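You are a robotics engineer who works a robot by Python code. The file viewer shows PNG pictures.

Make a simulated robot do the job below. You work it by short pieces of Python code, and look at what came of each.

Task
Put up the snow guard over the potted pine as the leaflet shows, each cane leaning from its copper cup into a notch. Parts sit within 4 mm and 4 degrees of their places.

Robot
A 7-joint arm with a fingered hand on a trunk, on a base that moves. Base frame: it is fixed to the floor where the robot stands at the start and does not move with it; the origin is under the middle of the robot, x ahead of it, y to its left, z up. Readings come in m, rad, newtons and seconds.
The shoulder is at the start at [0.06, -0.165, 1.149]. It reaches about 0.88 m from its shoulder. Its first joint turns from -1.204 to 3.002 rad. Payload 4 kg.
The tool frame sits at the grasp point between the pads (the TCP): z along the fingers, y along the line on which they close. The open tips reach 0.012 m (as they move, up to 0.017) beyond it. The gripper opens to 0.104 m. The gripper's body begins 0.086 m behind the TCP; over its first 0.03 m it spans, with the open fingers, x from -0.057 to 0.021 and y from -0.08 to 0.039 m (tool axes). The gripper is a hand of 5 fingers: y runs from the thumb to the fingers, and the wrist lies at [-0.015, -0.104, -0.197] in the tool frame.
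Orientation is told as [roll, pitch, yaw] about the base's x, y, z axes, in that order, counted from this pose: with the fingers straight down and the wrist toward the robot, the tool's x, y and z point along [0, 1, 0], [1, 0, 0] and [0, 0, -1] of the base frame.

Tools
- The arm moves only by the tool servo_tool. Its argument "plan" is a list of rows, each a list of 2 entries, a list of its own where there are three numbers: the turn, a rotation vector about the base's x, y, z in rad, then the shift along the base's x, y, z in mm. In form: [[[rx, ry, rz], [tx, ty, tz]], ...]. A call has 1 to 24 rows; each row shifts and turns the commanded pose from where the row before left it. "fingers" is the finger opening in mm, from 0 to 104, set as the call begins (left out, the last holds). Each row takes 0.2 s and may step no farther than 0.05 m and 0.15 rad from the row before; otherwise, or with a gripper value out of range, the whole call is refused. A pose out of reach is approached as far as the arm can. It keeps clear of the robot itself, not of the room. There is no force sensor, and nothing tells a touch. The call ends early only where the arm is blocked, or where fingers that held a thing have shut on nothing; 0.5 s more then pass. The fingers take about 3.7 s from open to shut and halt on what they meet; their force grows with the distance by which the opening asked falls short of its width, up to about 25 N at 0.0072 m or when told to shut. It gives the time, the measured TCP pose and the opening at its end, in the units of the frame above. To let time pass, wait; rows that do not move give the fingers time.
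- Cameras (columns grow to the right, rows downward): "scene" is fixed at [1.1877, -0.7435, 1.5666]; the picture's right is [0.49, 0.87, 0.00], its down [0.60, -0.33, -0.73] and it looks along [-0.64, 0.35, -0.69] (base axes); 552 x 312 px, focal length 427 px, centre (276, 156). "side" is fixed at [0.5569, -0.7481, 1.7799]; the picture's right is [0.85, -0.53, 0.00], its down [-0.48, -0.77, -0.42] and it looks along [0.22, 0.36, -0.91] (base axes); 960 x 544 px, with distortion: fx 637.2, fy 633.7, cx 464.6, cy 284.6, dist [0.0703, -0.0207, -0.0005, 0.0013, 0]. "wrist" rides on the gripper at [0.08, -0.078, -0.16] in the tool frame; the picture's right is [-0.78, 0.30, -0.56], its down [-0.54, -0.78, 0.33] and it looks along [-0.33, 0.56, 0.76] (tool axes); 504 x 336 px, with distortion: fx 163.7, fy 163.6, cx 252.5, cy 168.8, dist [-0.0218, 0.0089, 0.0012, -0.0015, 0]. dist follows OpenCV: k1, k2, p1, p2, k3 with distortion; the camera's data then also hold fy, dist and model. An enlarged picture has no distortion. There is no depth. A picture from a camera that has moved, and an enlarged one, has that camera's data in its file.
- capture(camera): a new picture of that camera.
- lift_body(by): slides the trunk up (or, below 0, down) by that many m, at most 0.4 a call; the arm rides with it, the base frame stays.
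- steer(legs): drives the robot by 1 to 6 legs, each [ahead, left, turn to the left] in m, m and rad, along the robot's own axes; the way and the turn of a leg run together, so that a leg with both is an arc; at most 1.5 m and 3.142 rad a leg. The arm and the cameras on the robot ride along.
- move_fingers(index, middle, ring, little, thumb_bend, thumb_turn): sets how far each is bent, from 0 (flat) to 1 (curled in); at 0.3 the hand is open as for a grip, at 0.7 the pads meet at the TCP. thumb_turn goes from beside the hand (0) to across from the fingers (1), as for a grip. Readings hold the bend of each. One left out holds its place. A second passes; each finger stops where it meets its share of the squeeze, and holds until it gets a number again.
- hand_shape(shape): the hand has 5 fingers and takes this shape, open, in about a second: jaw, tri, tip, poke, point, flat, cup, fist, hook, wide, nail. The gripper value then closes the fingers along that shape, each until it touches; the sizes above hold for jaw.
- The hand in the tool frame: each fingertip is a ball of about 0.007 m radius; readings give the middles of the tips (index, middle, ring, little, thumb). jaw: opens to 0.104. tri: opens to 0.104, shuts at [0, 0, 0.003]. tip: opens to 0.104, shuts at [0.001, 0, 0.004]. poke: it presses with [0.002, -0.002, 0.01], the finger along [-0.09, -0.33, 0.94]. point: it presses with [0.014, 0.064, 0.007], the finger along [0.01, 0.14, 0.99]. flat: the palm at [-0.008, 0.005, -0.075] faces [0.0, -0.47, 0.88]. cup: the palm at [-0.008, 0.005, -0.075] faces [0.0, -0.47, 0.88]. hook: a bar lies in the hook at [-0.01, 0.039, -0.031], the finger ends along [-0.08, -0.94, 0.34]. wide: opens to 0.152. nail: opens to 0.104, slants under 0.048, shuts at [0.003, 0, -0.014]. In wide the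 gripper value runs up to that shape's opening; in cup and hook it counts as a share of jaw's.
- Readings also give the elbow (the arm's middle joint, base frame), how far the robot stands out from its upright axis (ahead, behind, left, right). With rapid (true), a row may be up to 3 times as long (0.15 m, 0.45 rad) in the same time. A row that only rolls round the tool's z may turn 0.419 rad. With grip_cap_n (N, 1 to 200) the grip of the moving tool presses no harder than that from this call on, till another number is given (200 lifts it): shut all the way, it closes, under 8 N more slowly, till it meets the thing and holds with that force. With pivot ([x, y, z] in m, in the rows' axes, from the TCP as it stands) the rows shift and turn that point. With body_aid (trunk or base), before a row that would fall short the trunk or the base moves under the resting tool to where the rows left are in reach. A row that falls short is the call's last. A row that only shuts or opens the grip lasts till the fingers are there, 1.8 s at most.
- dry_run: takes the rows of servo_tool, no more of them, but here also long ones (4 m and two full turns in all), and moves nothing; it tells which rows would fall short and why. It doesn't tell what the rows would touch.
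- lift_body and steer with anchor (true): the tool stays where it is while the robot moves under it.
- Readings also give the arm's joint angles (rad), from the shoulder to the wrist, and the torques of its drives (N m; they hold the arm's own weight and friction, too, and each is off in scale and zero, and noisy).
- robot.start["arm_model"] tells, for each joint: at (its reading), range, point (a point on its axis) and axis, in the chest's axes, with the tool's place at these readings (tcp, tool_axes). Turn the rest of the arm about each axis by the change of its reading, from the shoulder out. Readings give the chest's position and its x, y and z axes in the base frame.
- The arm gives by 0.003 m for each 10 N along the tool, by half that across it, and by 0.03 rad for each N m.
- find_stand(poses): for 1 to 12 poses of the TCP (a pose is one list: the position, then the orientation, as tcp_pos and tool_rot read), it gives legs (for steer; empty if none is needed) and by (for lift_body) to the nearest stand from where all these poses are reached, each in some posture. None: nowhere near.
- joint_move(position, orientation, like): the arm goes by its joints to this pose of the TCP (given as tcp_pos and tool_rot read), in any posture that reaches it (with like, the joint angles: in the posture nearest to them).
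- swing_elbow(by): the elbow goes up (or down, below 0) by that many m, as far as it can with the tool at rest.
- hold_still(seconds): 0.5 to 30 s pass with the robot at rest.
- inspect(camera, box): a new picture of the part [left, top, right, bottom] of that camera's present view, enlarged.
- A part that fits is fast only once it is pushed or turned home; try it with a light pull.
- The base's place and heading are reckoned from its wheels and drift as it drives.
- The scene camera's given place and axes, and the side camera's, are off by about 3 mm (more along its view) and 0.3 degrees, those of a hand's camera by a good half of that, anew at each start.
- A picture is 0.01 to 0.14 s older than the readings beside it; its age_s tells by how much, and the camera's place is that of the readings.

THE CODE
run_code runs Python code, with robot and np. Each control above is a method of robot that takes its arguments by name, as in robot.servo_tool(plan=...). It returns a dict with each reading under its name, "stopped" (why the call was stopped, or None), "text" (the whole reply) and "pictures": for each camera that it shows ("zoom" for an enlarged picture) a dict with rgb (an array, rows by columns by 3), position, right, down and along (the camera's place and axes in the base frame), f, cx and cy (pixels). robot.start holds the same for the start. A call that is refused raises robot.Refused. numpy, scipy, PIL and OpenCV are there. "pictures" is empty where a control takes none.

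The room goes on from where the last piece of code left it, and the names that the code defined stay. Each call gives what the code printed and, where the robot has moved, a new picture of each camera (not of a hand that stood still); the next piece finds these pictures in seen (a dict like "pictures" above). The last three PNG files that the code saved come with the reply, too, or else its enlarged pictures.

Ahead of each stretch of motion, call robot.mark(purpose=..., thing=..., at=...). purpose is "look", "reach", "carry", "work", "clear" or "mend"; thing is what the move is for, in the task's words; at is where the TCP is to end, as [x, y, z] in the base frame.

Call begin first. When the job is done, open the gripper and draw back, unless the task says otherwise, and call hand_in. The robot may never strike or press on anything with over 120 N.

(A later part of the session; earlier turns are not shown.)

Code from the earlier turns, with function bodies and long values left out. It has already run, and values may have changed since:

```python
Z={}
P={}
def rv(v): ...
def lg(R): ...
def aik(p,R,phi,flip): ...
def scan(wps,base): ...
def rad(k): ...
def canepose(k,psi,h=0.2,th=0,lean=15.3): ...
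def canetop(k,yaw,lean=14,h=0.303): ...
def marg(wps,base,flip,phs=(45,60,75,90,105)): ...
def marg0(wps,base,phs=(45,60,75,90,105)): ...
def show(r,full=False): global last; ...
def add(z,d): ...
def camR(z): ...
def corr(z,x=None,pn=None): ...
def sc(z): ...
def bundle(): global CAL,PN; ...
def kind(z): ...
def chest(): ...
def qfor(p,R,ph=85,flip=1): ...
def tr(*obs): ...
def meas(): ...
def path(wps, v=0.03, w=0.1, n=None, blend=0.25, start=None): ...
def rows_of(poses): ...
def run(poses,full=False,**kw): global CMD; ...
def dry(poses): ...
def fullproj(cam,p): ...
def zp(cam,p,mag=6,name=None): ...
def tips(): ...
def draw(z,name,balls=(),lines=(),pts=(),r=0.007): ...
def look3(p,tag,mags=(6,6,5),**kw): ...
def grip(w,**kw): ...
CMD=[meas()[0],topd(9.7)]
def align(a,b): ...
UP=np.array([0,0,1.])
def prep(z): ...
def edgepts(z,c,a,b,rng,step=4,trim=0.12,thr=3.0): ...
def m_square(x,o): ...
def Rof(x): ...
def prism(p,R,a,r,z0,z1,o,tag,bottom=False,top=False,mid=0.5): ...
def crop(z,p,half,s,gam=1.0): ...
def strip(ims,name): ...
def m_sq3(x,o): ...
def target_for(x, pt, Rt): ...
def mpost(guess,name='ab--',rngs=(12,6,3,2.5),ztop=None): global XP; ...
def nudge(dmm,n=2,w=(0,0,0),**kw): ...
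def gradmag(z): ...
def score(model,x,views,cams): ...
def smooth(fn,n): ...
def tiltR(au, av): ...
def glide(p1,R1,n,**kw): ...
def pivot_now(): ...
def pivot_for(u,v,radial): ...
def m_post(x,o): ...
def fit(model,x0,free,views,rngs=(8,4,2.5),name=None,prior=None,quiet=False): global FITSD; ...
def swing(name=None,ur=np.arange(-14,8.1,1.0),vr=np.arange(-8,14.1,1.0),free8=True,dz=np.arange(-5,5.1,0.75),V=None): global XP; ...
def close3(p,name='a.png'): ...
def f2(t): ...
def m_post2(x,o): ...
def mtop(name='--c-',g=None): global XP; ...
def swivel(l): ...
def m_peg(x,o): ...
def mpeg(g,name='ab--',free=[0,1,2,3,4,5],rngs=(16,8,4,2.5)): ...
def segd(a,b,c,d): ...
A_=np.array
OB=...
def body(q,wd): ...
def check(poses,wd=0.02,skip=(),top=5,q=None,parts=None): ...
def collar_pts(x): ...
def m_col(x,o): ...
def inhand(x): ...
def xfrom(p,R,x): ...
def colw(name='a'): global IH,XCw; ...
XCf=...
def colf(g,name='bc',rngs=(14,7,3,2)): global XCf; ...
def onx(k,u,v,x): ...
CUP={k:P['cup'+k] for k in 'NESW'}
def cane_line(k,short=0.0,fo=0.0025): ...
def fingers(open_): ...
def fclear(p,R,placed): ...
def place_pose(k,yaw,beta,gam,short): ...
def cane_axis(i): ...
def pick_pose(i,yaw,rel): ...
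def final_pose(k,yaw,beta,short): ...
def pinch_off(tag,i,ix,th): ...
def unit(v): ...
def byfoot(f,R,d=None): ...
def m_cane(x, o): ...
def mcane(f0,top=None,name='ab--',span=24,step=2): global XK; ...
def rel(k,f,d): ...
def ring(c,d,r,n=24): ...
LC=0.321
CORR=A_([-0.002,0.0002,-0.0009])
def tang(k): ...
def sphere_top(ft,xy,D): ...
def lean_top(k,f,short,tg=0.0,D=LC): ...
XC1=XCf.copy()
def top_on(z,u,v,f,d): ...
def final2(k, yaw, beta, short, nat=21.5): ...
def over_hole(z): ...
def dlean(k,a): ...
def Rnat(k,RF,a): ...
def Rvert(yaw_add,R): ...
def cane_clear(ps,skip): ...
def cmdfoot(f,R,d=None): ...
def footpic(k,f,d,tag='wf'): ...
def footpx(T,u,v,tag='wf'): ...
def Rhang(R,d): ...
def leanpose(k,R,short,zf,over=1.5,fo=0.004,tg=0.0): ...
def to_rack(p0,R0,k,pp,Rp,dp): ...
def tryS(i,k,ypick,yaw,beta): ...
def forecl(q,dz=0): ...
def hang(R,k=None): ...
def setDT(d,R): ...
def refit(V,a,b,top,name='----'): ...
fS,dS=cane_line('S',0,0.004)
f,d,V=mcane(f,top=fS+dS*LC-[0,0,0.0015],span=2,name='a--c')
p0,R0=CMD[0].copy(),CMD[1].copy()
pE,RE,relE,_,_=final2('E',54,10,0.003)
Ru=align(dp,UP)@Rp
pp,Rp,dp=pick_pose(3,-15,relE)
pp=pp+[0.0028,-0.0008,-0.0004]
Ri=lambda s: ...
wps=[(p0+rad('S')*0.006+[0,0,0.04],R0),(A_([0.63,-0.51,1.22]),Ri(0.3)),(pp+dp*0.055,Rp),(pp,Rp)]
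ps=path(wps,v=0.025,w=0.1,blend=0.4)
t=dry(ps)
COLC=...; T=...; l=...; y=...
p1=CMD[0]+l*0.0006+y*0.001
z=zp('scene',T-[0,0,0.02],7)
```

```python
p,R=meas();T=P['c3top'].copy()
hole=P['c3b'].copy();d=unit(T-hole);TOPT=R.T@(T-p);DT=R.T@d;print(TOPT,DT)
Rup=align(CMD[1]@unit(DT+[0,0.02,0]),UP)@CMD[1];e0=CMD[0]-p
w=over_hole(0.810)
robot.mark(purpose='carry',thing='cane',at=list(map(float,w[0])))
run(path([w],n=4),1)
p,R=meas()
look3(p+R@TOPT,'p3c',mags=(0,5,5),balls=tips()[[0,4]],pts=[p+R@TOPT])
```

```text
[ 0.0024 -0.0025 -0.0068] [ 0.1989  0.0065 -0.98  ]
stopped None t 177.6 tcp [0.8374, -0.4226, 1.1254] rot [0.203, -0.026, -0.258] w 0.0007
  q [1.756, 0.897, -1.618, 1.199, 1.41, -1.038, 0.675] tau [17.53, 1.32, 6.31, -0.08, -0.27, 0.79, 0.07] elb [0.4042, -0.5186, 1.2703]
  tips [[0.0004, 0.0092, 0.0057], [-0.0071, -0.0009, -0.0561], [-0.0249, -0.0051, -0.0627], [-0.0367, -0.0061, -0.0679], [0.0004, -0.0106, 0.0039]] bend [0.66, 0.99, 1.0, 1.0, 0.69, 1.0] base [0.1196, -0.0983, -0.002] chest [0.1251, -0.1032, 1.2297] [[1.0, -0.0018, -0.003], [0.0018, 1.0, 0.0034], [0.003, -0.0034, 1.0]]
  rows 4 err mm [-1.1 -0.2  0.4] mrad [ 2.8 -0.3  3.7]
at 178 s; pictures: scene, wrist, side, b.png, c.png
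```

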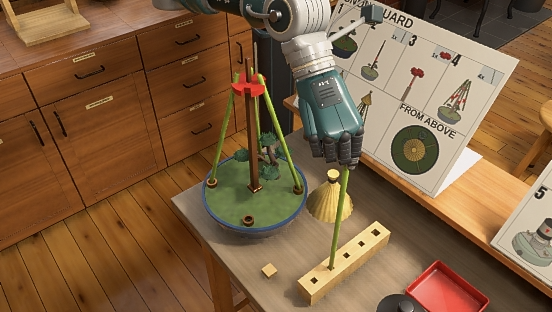

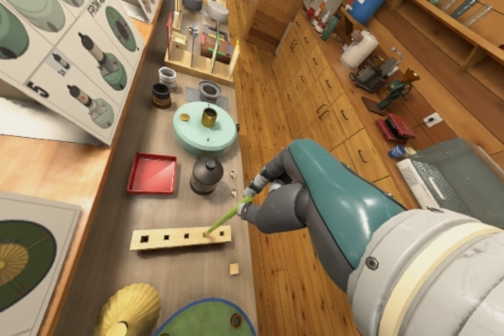

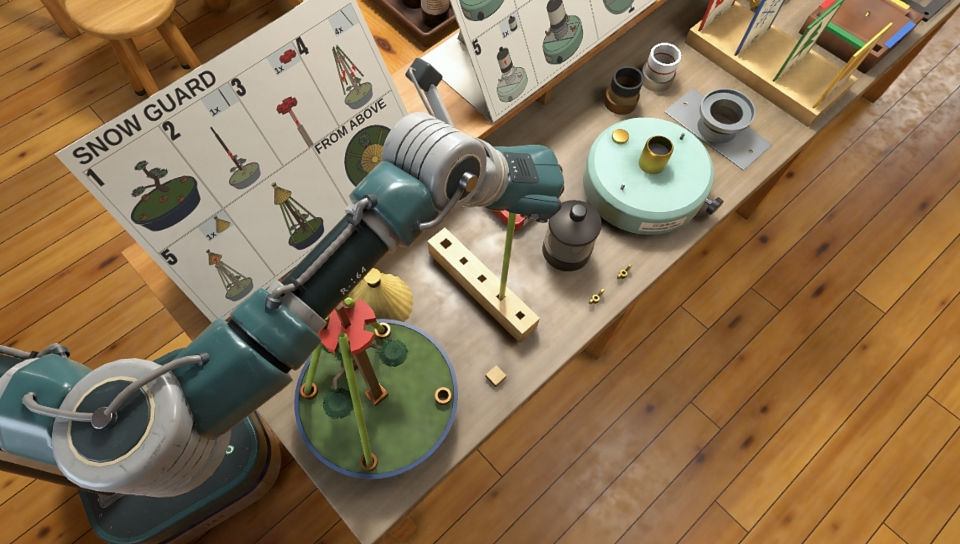

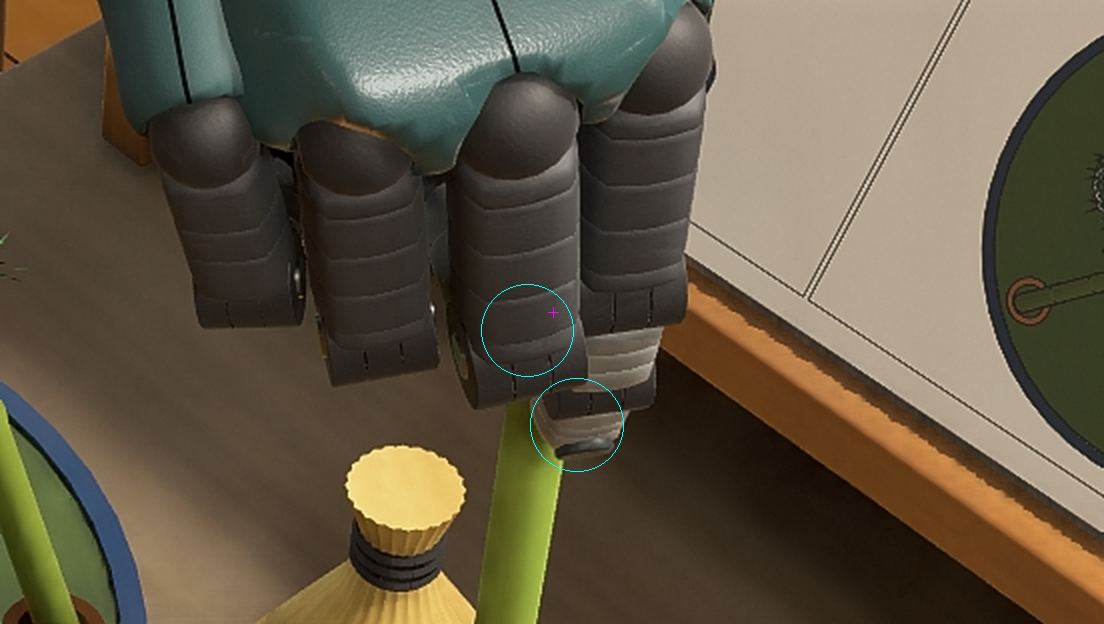

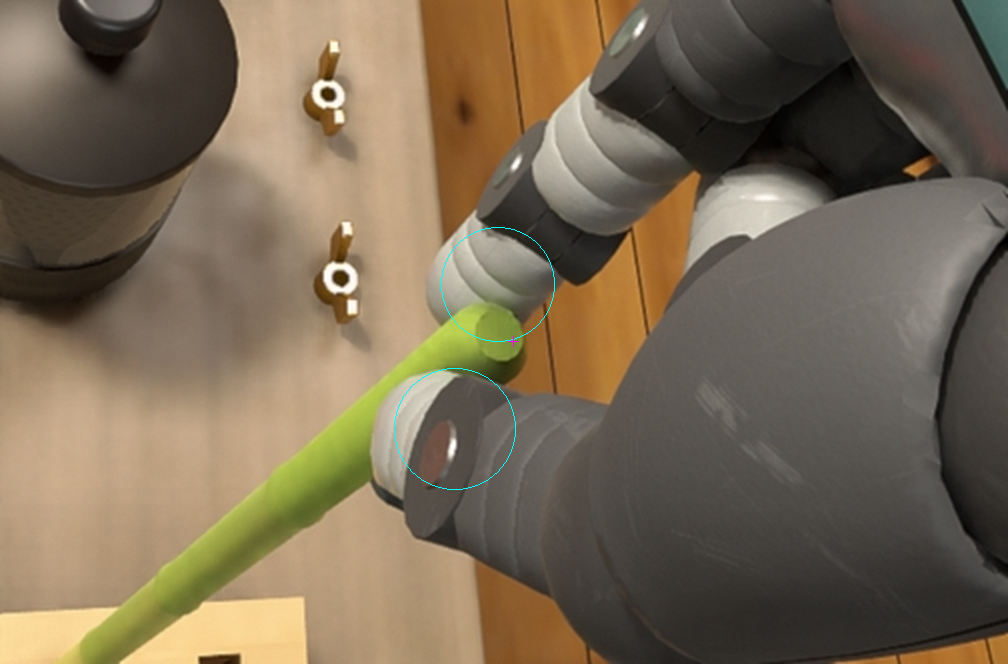

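```python
w0=over_hole(0.858)
DT=unit(A_([0.195,0.04,-0.98]));TOPT=A_([0.0027,-0.001,-0.0068])
Rin=Rnat('E',RE,11.5)
fin=np.r_[CUP['E'][:2],0.8526+0.009]+rad('E')*0.0005
pin=byfoot(fin-CORR*0.9,Rin)
R0v=Rnat('E',RE,0)
wps=[w0,byfoot([0.785,-0.455,0.885],Rvert(-50,R0v)),byfoot([0.70,-0.51,0.888],Rnat('E',Rvert(-12,R0v),4)),byfoot(fin+[0.006,-0.003,0.012],Rnat('E',RE,10)),pin]
ps=path(wps,n=20,blend=0.4);cane_clear(ps,('c3',));check(ps,skip=('c3',));t=dry(ps)
print(np.array([np.linalg.norm(r[0]) for r in rows_of(ps)]).round(2))
```

```text
[((0.018, 19), 'collar'), ((0.033, 19), 'post'), ((0.042, 19), 'tree3'), ((0.045, 19), 'c1'), ((0.047, 19), 'c4'), ((0.062, 19), 'c2')]
rows 20 margin (0.06, 6, 15) q end [ 1.67  1.13 -1.27  1.08  2.18 -1.87 -1.26] elbow [ 0.343 -0.564  1.251]
[((0.023, 19), ('thumb', 'collar')), ((0.024, 19), ('index', 'collar')), ((0.03, 19), ('index', 'post')), ((0.032, 19), ('thumb', 'post')), ((0.035, 19), ('index', 'c1'))]
20 every row is in reach
[0.   0.   0.02 0.08 0.08 0.08 0.08 0.08 0.08 0.08 0.08 0.08 0.08 0.08 0.08 0.08 0.08 0.08 0.04 0.01]
at 178 s; pictures: scene, wrist, side
```

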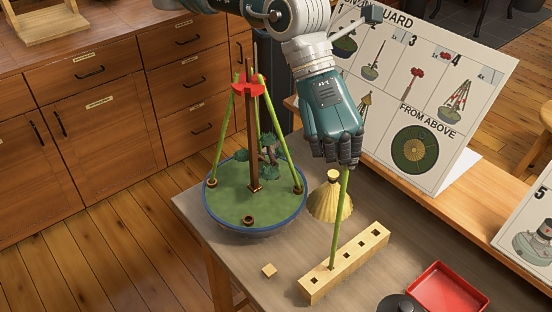

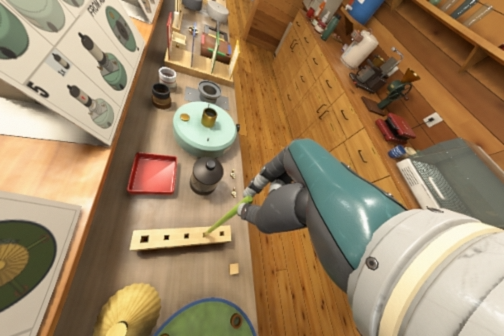

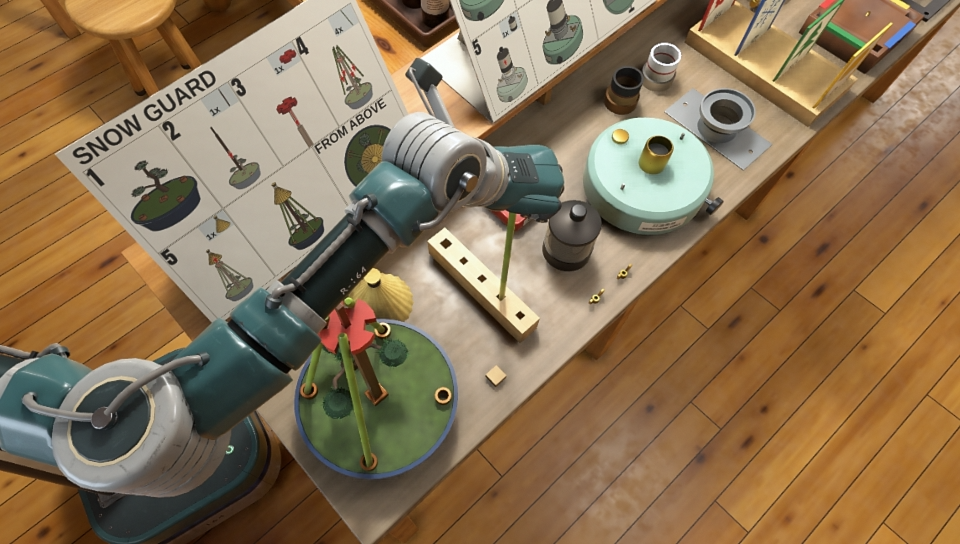

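```python
ps=path(wps,n=23,v=0.018,blend=0.4)
robot.mark(purpose='carry',thing='cane',at=list(map(float,pin[0])))
run(ps,1)
f,d,V=mcane(fin,name='ab-c');rel('E',f,d);print(d,hang(meas()[1]))
```

```text
stopped None t 182.4 tcp [0.6217, -0.4885, 1.1709] rot [-0.003, -0.05, 0.95] w 0.0007
  q [1.735, 1.361, -1.351, 1.461, 2.061, -1.463, -0.78] tau [9.54, 0.24, 6.07, -0.13, 0.52, 0.72, -0.01] elb [0.2697, -0.5929, 1.2467]
  tips [[0.0004, 0.0092, 0.0057], [-0.0071, -0.0009, -0.0561], [-0.0249, -0.0051, -0.0627], [-0.0367, -0.0061, -0.0679], [0.0004, -0.0106, 0.0039]] bend [0.66, 0.99, 1.0, 1.0, 0.69, 1.0] base [0.1196, -0.0983, -0.002] chest [0.123, -0.1041, 1.2289] [[1.0, -0.0018, -0.0017], [0.0018, 1.0, 0.0042], [0.0017, -0.0042, 1.0]]
  rows 23 err mm [-3.7 -0.7 -1.1] mrad [ 5.3 -2.   2.6]
  fit n 524 med 0.6 inl 0.69
top vs reading [-0.5  2.5 -0.6]
E foot radial -1.4 tang 11.4 over soil 20.1 | lean 9.96 side -2.06 | at collar: short 24.8 tang 2.8
[-0.1627  0.0688  0.9843] [-0.1417  0.0919  0.9856]
at 182 s; pictures: scene, wrist, side, a.png, b.png, c.png
```

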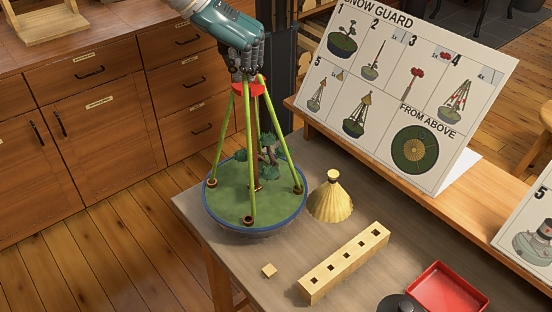

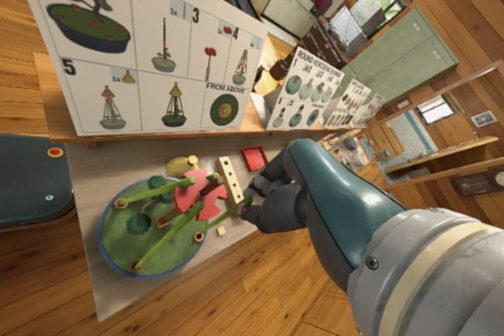

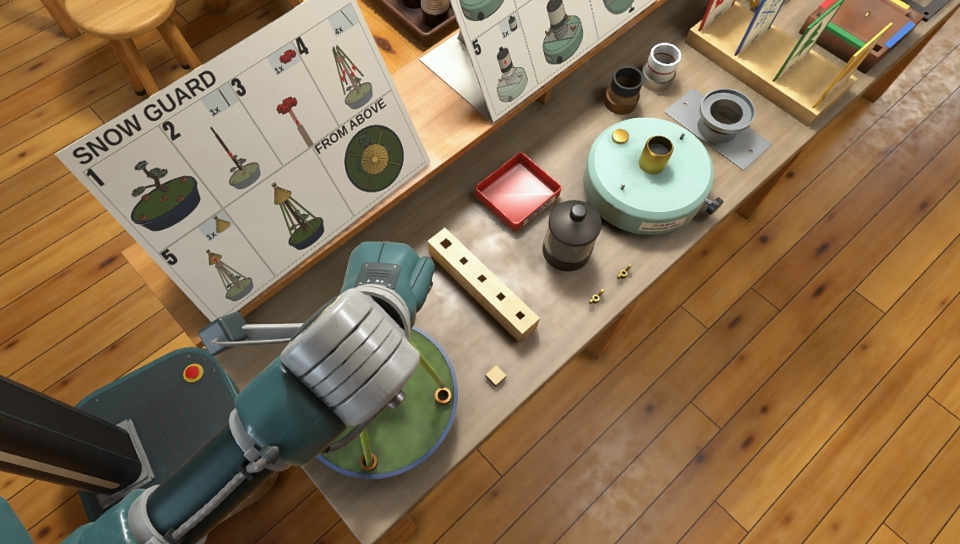

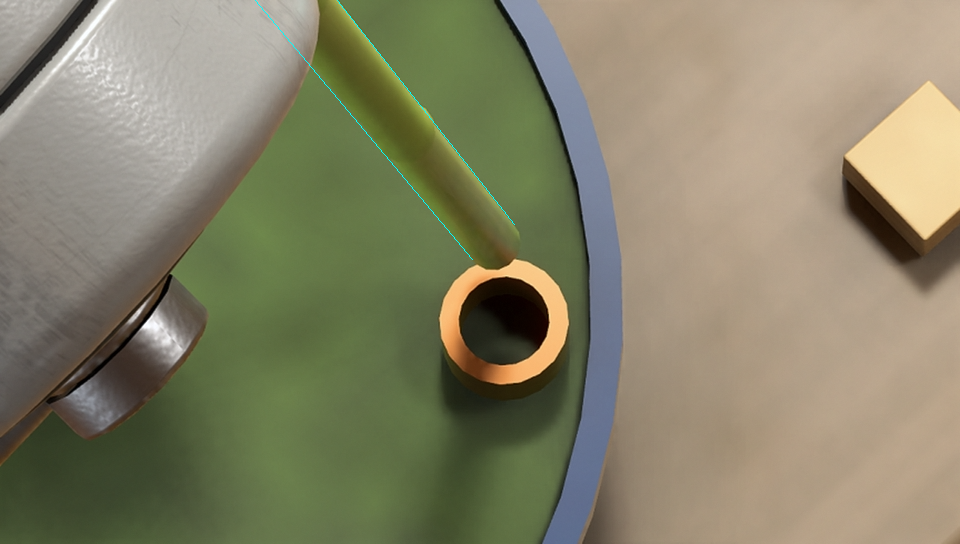

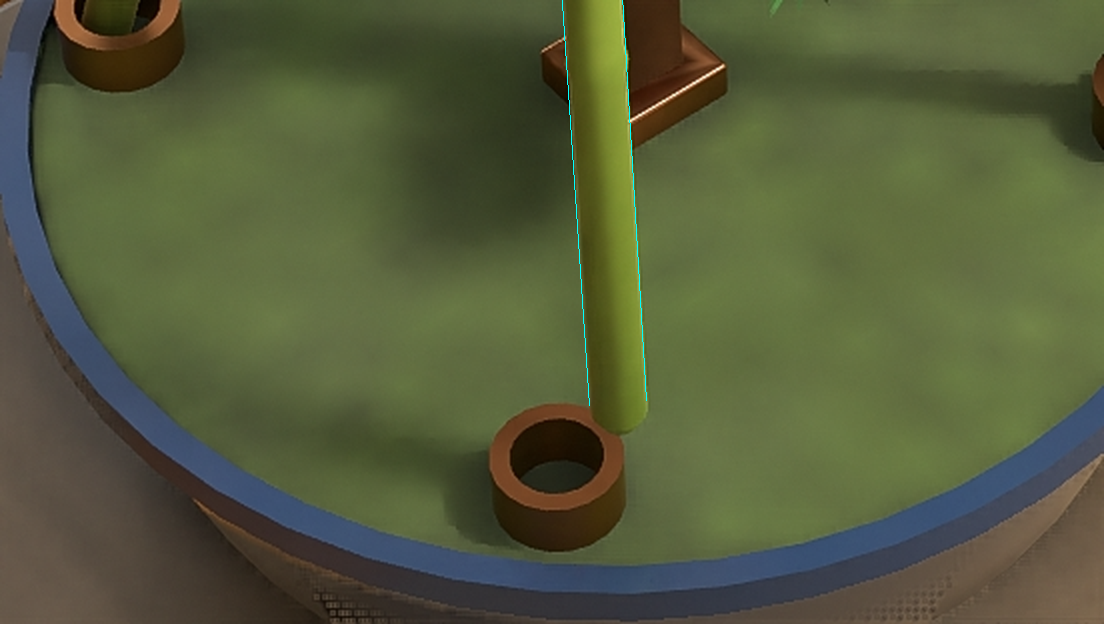

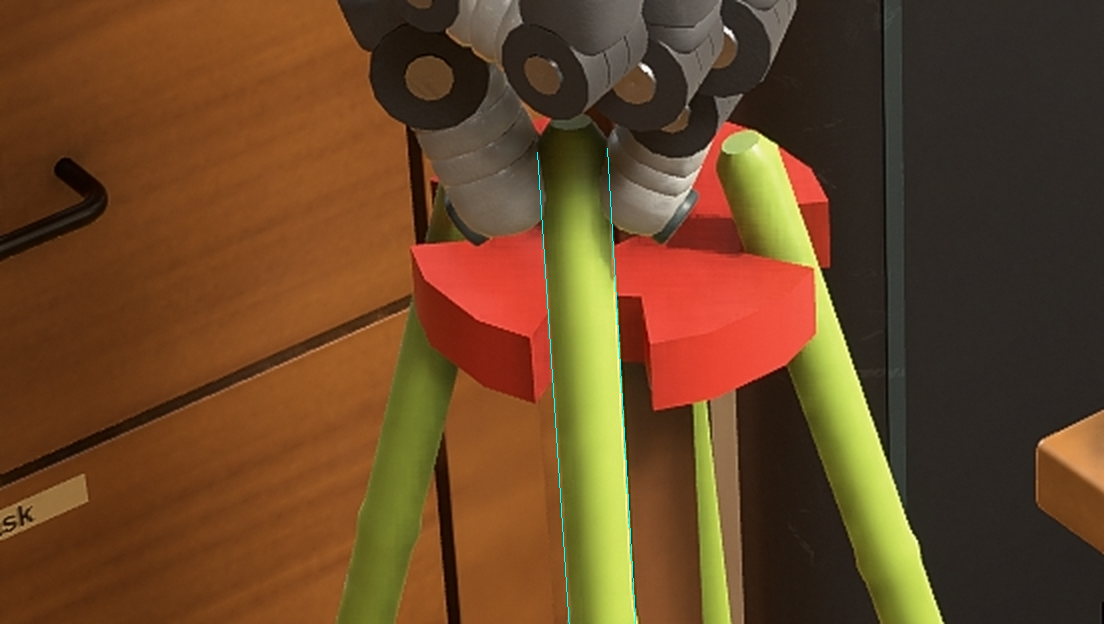

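```python
f,d=refit(V,(493,243),(619,407),f+d*LC);rel('E',f,d)
T=top_on(V[3],571,119,f,d);print(f+d*LC)
T=(T+f+d*LC)/2
KH=0.9;DT=setDT(d,CMD[1]);TC=CMD[1].T@(T-CMD[0]);print(DT,TC)
w=leanpose('E',CMD[1],0.024,0.8526+0.004,0,0.0003);print(w[0]-CMD[0],lg(w[1]@CMD[1].T))
robot.mark(purpose='carry',thing='cane',at=list(map(float,w[0])))
glide(w[0],w[1],4)
f,d,V=mcane(np.r_[CUP['E'][:2],0.8566],top=CMD[0]+CMD[1]@TC,span=6,name='ab-c');rel('E',f,d);print(d,hang(CMD[1]))
```

```text
fit n 516 med 0.57 inl 0.73
tri err 0.04 top vs expected [ 0.3 -0.1 -1.1]
E foot radial -1.3 tang 11.5 over soil 18.9 | lean 9.94 side -2.06 | at collar: short 24.9 tang 2.8
top [ 0.6183 -0.4856  1.1768] miss mm 0.1
[ 0.6184 -0.4856  1.1759]
[ 0.1863  0.0003 -0.9825] [ 0.007  -0.0022 -0.0045]
[-0.0012 -0.001  -0.004 ] [-0.0324  0.0135 -0.007 ]
stopped None t 183.5 tcp [0.6215, -0.4871, 1.1672] rot [-0.014, -0.018, 0.949] w 0.0007
  q [1.735, 1.356, -1.354, 1.471, 2.033, -1.47, -0.771] tau [9.55, 0.88, 6.06, 0.36, 0.5, 0.76, 0.05] elb [0.2699, -0.5916, 1.2495]
  rows 4 err mm [-2.7  1.7 -0.8] mrad [ 5.3 -5.7  8.3]
  fit n 564 med 0.77 inl 0.51
top vs reading [-0.3  0.4 -0.7]
E foot radial 2.1 tang 0.9 over soil 15.9 | lean 10.41 side -0.20 | at collar: short 25.4 tang 1.1
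[-0.1506  0.0998  0.9835] [-0.1499  0.0983  0.9838]
at 184 s; pictures: scene, wrist, side, a.png, b.png, c.png
```

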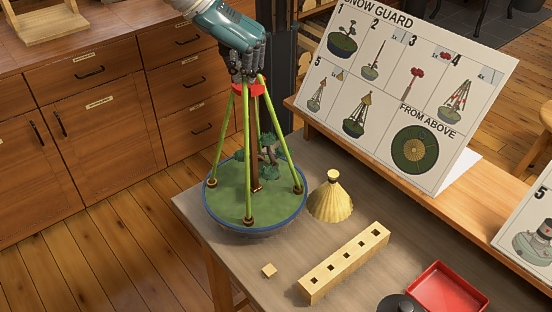

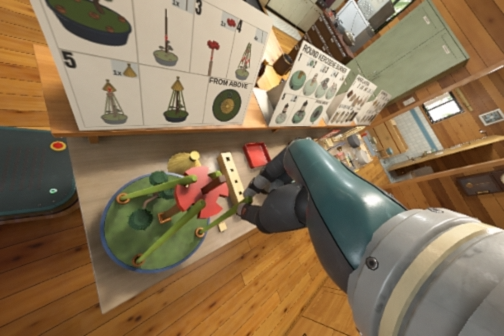

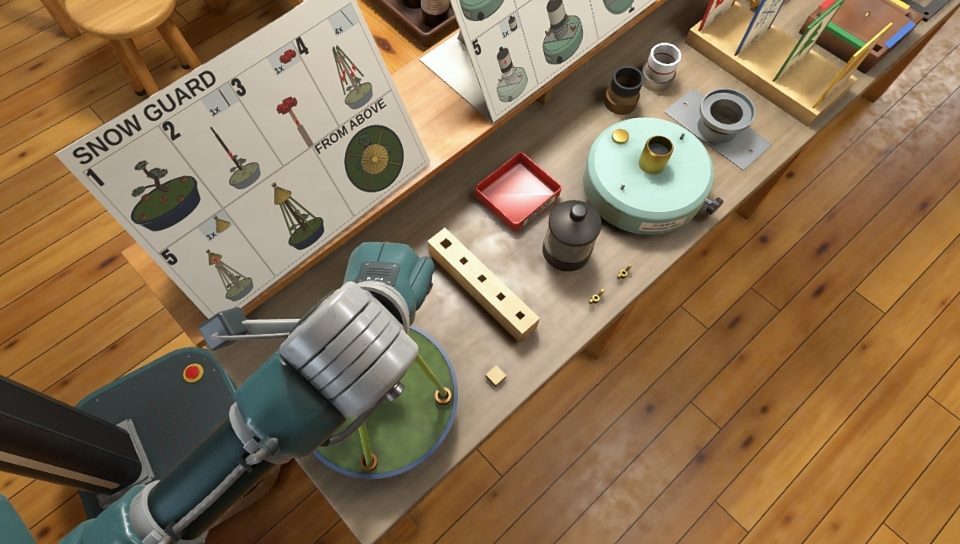

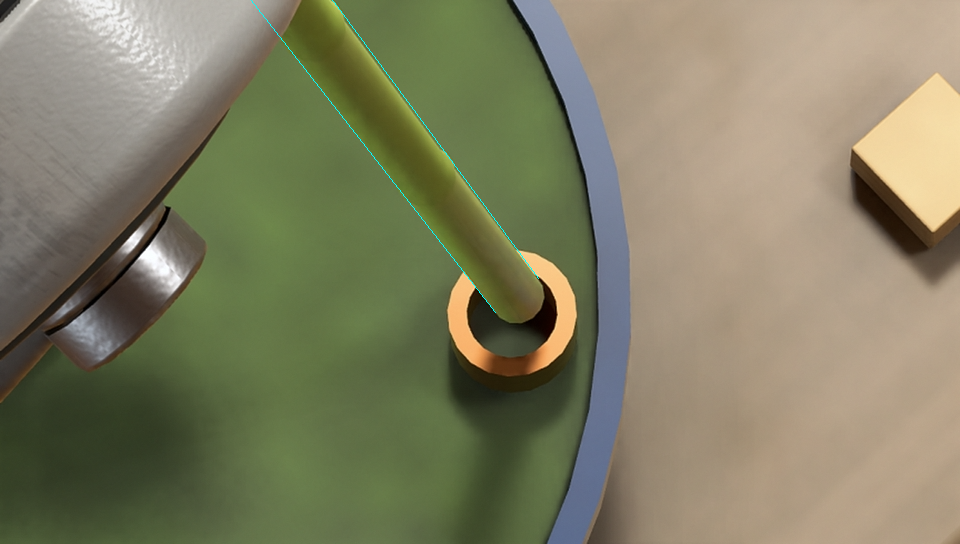

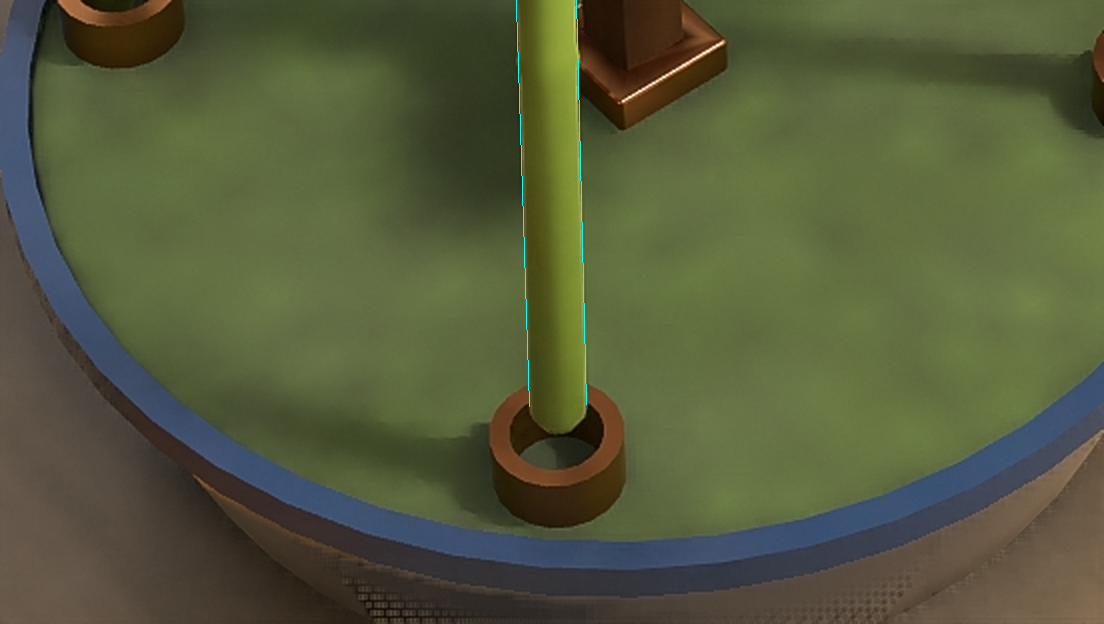

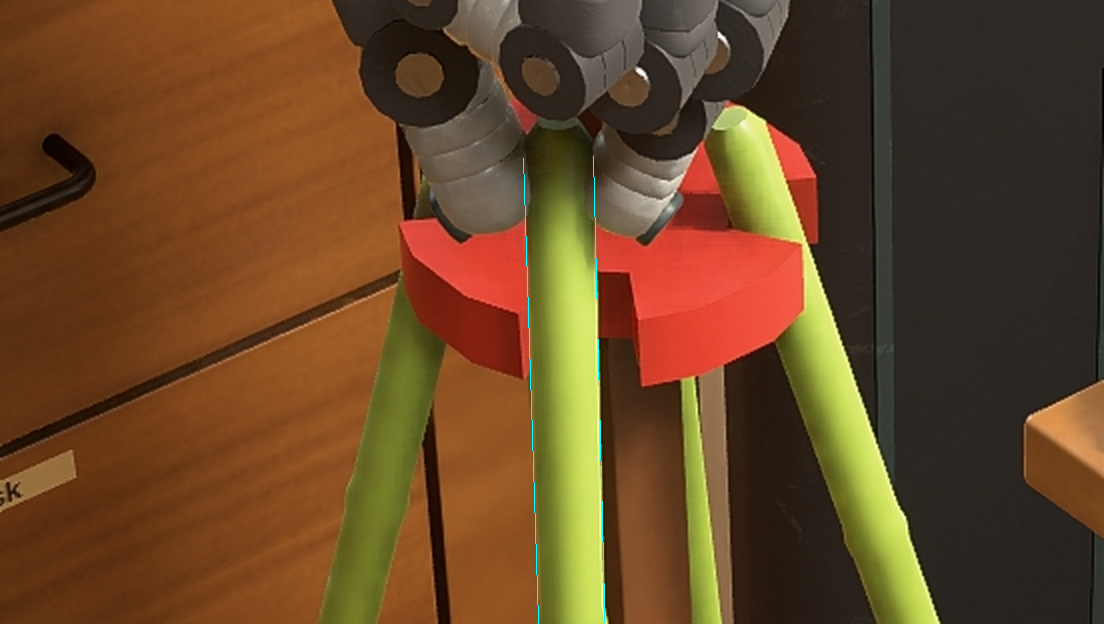

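```python
T=f+d*LC;KH=0.85
DT=setDT(d,CMD[1]);TC=0.3*TC+0.7*(CMD[1].T@(T-CMD[0]))
R=CMD[1]
wps=[leanpose('E',R,0.024,0.851,0,0.001),leanpose('E',R,0.023,0.847,0,0.002),leanpose('E',R,0.018,0.8435,1.0),leanpose('E',R,0.009,0.843,1.5)]
for w in wps: print(w[0],lg(w[1]@R.T),round(fclear(w[0]+[-0.004,0.002,0.0],w[1],['N','W','S']),4))
ps=path(wps,n=10)
t=dry(ps)
if 'every row' in t:
    robot.mark(purpose='carry',thing='cane',at=list(map(float,ps[-1][0])))
    run(ps,1)
    ft=np.r_[CUP['E'][:2],0.843]+rad('E')*0.004
    f,d,V=mcane(ft,top=CMD[0]+CMD[1]@TC,span=2,name='a--c');rel('E',f,d)
    z=zp('wrist',COLC+rad('E')*0.02,4);draw(z,'b.png',pts=[COLC,f+d*LC])
```

```text
[ 0.6239 -0.4895  1.1623] [0.0025 0.002  0.0002] 0.0305
[ 0.6236 -0.4893  1.1581] [-0.0005 -0.0022  0.0002] 0.0295
[ 0.62   -0.4868  1.1536] [-0.026 -0.039 -0.   ] 0.0246
[ 0.6126 -0.4816  1.1513] [-0.0511 -0.0752 -0.0002] 0.0154
10 every row is in reach
stopped None t 185.8 tcp [0.6116, -0.48, 1.1527] rot [-0.098, -0.018, 0.944] w 0.0008
  q [1.702, 1.44, -1.354, 1.628, 1.986, -1.358, -0.756] tau [8.2, 1.24, 6.51, 0.05, 0.47, 0.84, 0.04] elb [0.2464, -0.5993, 1.2427]
  tips [[0.0004, 0.0092, 0.0057], [-0.0071, -0.0009, -0.0561], [-0.025, -0.0052, -0.0624], [-0.0367, -0.0061, -0.0679], [0.0004, -0.0106, 0.0039]] bend [0.66, 0.99, 1.0, 1.0, 0.69, 1.0] base [0.1196, -0.0983, -0.002] chest [0.123, -0.1039, 1.2289] [[1.0, -0.0018, -0.0016], [0.0018, 1.0, 0.0041], [0.0016, -0.0041, 1.0]]
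  rows 10 err mm [-1.   1.6  1.4] mrad [6.8 1.6 2.5]
  fit n 654 med 0.75 inl 0.56
top vs reading [-1.1  0.8 -0.4]
E foot radial 5.1 tang -0.6 over soil 2.7 | lean 13.53 side 0.04 | at collar: short 9.6 tang 0.9
at 186 s; pictures: scene, wrist, side, a.png, c.png, b.png
```

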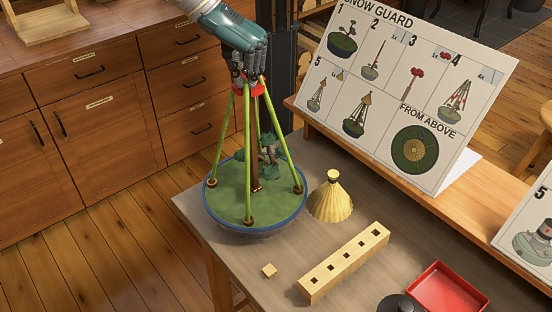

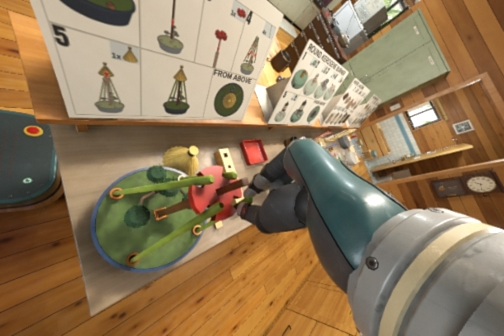

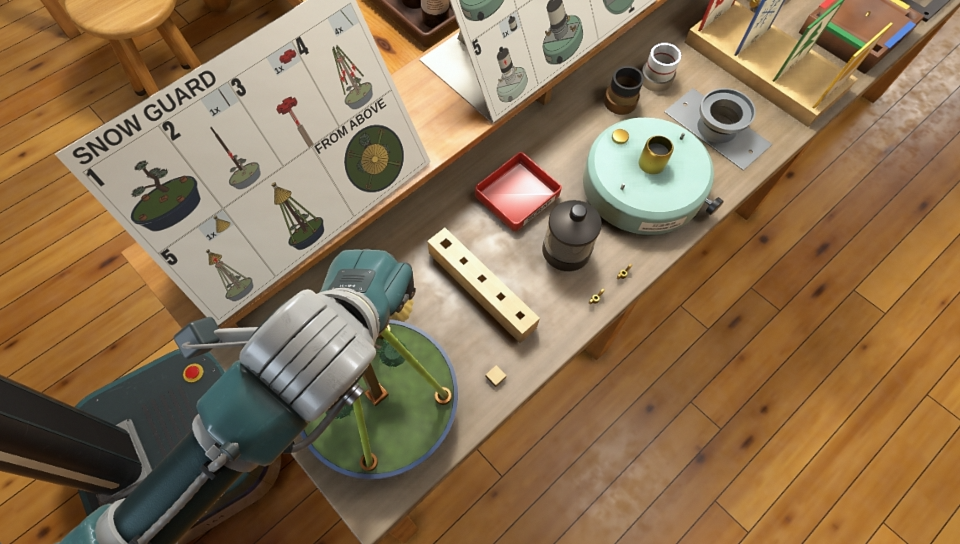

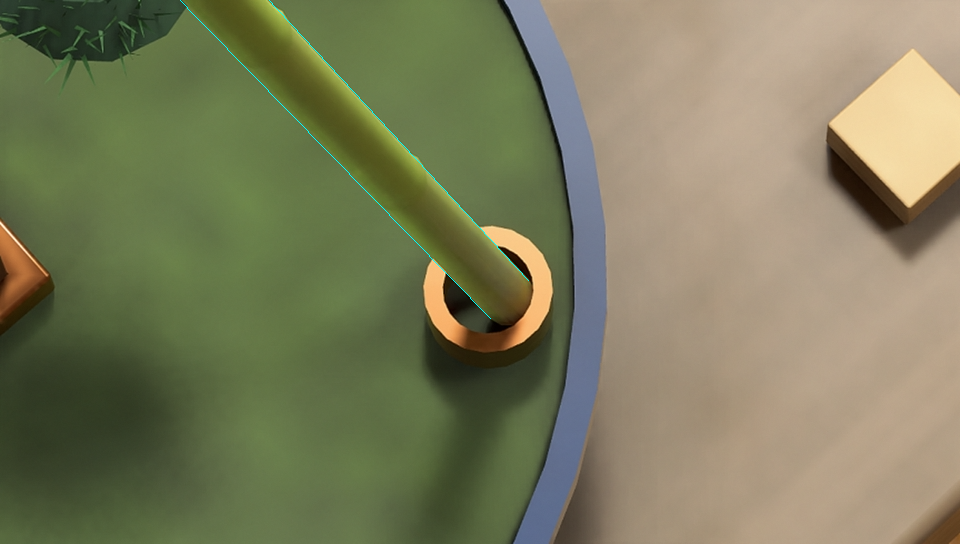

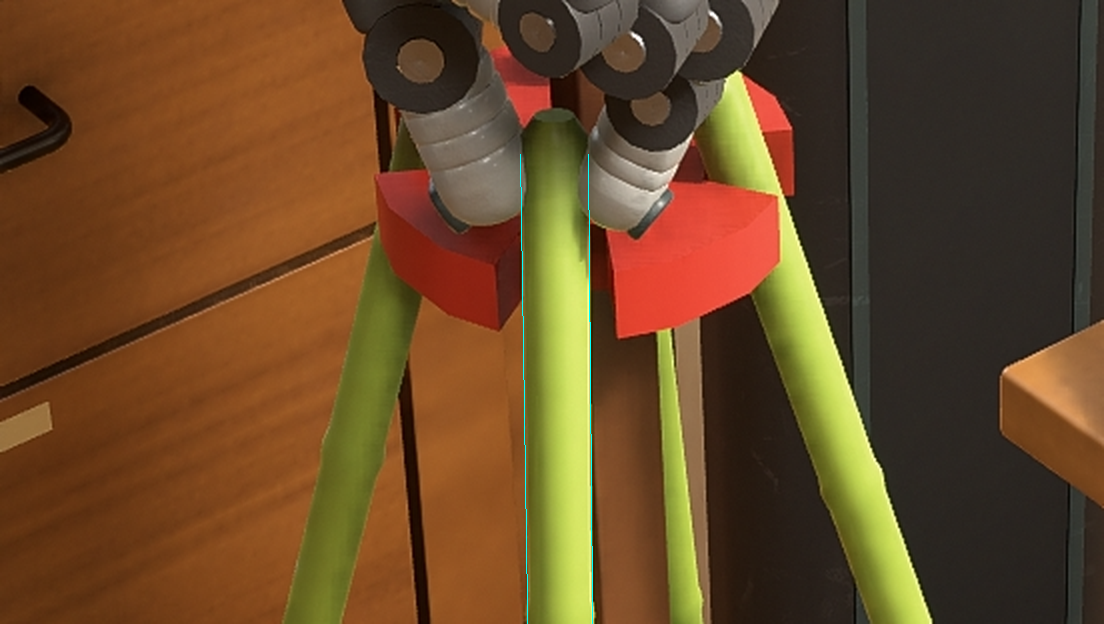

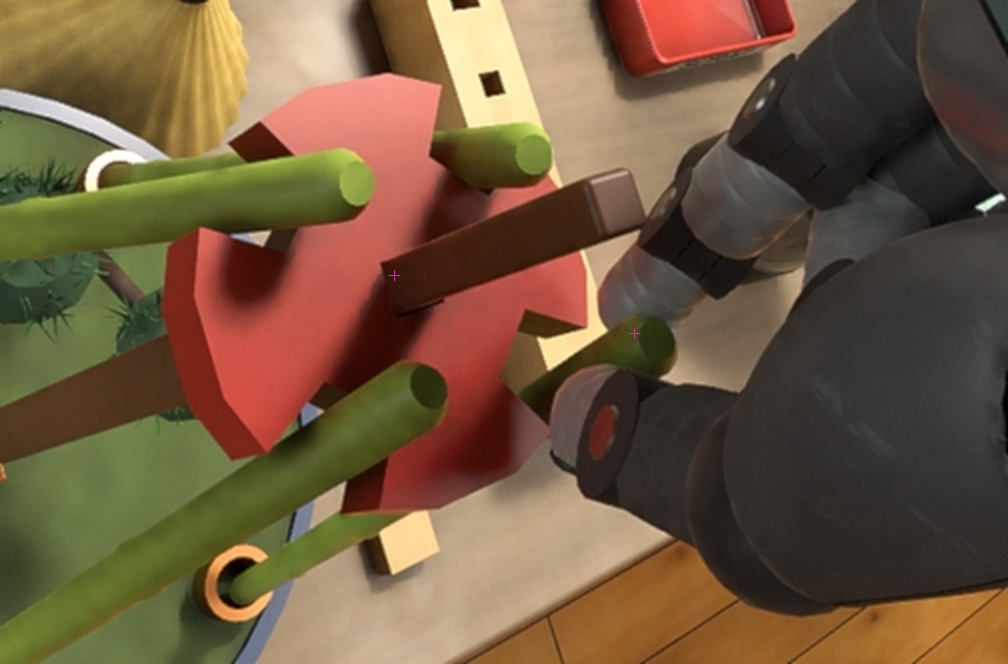

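```python
T=top_on(V[3],552,115,f,d);print(f+d*LC);TC=CMD[1].T@(T-CMD[0])
w=leanpose('E',CMD[1],0.003,0.8403,1.0)
print(w[0]-CMD[0],fclear(w[0]+[-0.003,0.002,0],w[1],['N','W','S']))
robot.mark(purpose='carry',thing='cane',at=list(map(float,w[0])))
glide(w[0],w[1],3)
f,d,V=mcane(f-[0,0,0.003],top=CMD[0]+CMD[1]@TC,span=2,name='a--c');rel('E',f,d)
z=zp('wrist',COLC+rad('E')*0.02,4);draw(z,'b.png',pts=[COLC,f+d*LC])
```

```text
top [ 0.6071 -0.4782  1.1568] miss mm 0.3
[ 0.6073 -0.4783  1.1558]
[-0.005   0.0023 -0.0055] 0.009662994112050995
stopped None t 186.8 tcp [0.6065, -0.479, 1.1459] rot [-0.114, -0.023, 0.945] w 0.0008
  q [1.689, 1.466, -1.356, 1.669, 1.979, -1.328, -0.756] tau [7.49, 1.52, 6.03, 0.27, 0.35, 0.81, 0.08] elb [0.2361, -0.6039, 1.2388]
  rows 3 err mm [-1.   0.3  0.1] mrad [ 7.4 -5.8  3.4]
  fit n 664 med 0.69 inl 0.58
top vs reading [-2.  -0.7 -0.3]
E foot radial 4.6 tang -1.1 over soil -0.1 | lean 14.40 side -0.17 | at collar: short 3.6 tang -0.7
at 187 s; pictures: scene, wrist, side, a.png, c.png, b.png
```

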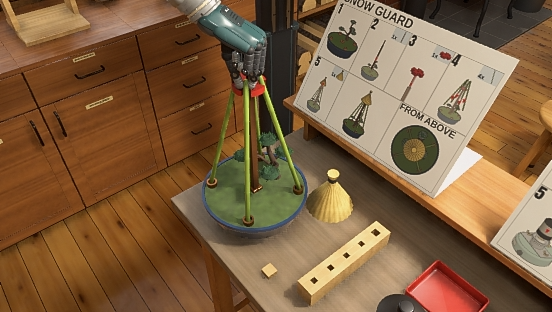

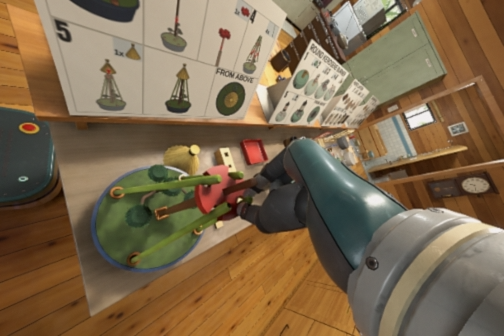

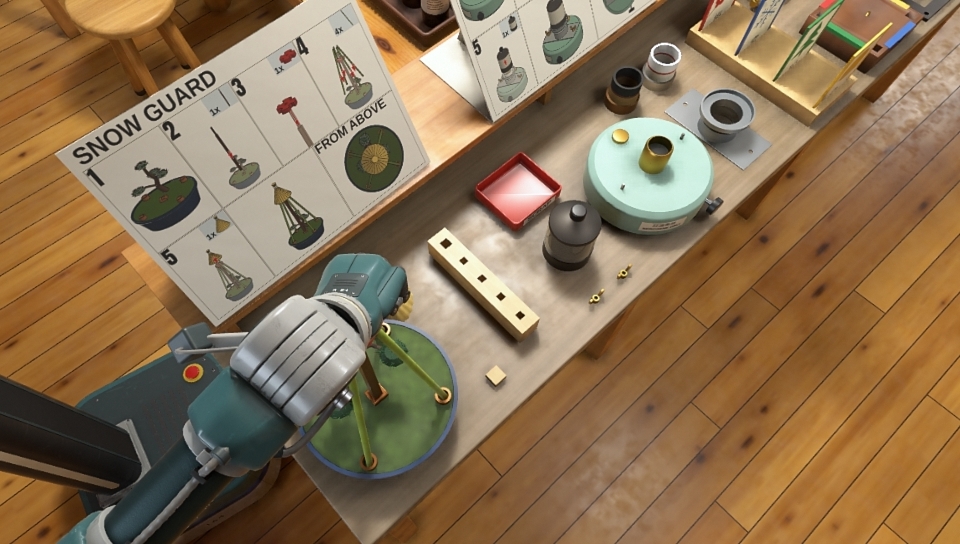

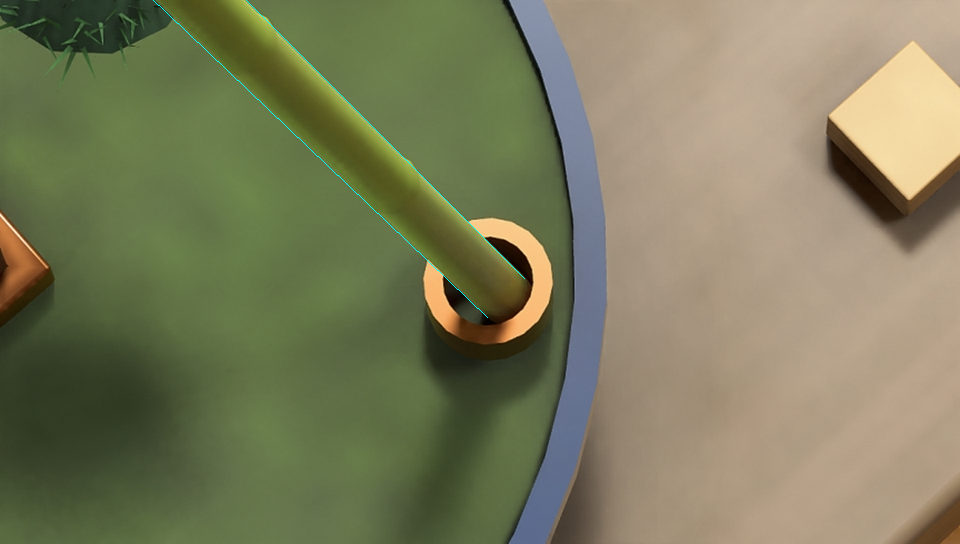

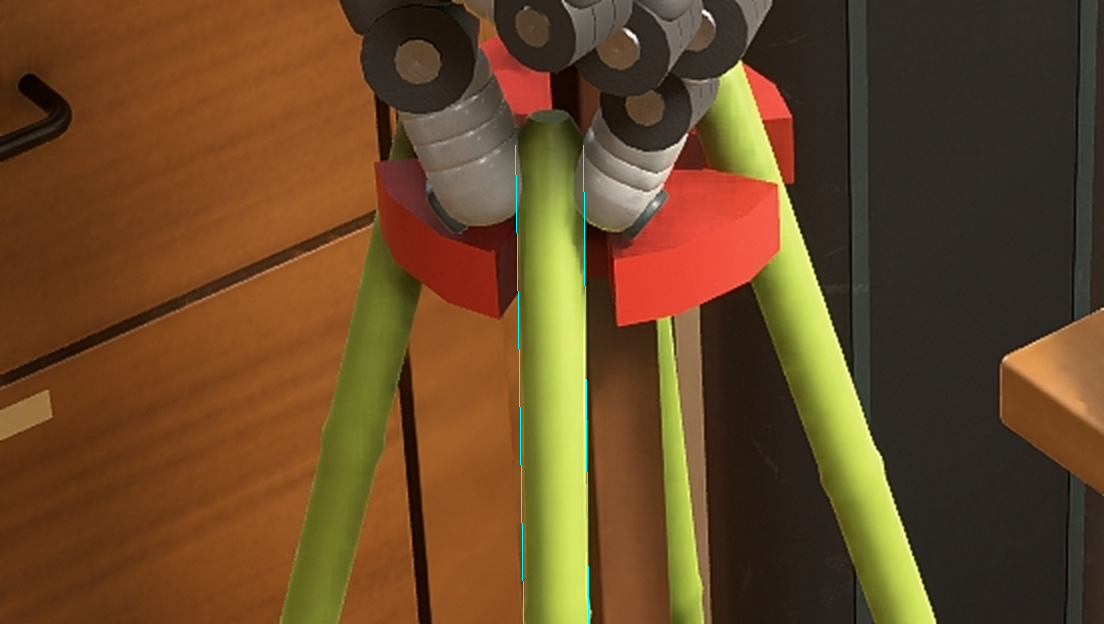

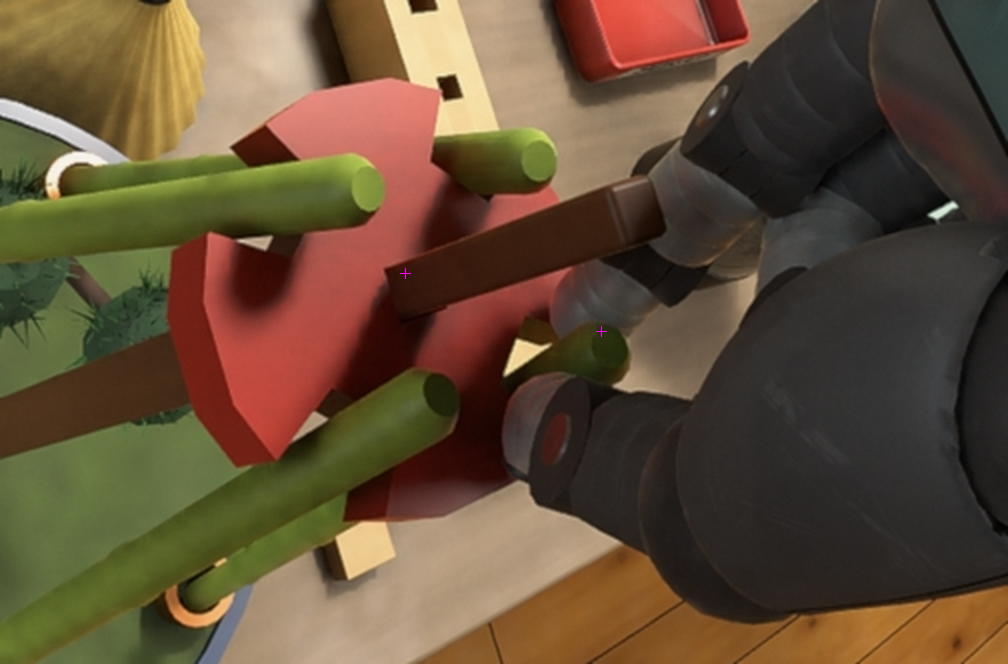

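```python
p0,R0=CMD[0].copy(),CMD[1].copy()
robot.mark(purpose='clear',thing='cane',at=list(map(float,p0+[0,0,0.004])))
run([(p0+[0,0,z],R0) for z in (0.0001,0.0003,0.0014,0.004)],1,fingers=21)
fE,dE=cane_line('E',0,0.004);OB['c3']=(fE,fE+dE*LC,0.005)
f,d,V=mcane(f,top=fE+dE*LC-[0,0,0.0015],span=2,name='---c');rel('E',f,d)
z=zp('wrist',COLC+rad('E')*0.02,4);draw(z,'b.png')
Z['cap_scene']=z=zp('scene',P['captop']-[0,0,0.05],4.5);draw(z,'a.png',pts=[P['captop']])
```

```text
stopped None t 189.0 tcp [0.6056, -0.4785, 1.1505] rot [-0.114, -0.023, 0.945] w 0.023
  q [1.695, 1.463, -1.349, 1.667, 1.979, -1.339, -0.75] tau [7.96, 1.42, 6.33, 0.15, 0.42, 0.75, 0.0] elb [0.2336, -0.5995, 1.2406]
  tips [[0.0005, 0.0177, 0.0044], [-0.0088, -0.003, -0.0482], [-0.0253, -0.0066, -0.0557], [-0.0369, -0.0072, -0.0614], [0.0002, -0.0182, 0.0032]] bend [0.61, 0.93, 0.95, 0.96, 0.61, 1.0] base [0.1196, -0.0983, -0.002] chest [0.1229, -0.1039, 1.2289] [[1.0, -0.0018, -0.0016], [0.0018, 1.0, 0.0041], [0.0016, -0.0041, 1.0]]
  rows 4 err mm [-1.9  0.8  0.7] mrad [ 7.4 -5.8  3.4]
  fit n 668 med 0.67 inl 0.59
top vs reading [-2.4 -0.3 -0.9]
E foot radial 4.7 tang -1.1 over soil -0.7 | lean 15.14 side -0.16 | at collar: short -0.4 tang -0.7
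at 189 s; pictures: scene, wrist, side, c.png, b.png, a.png
```

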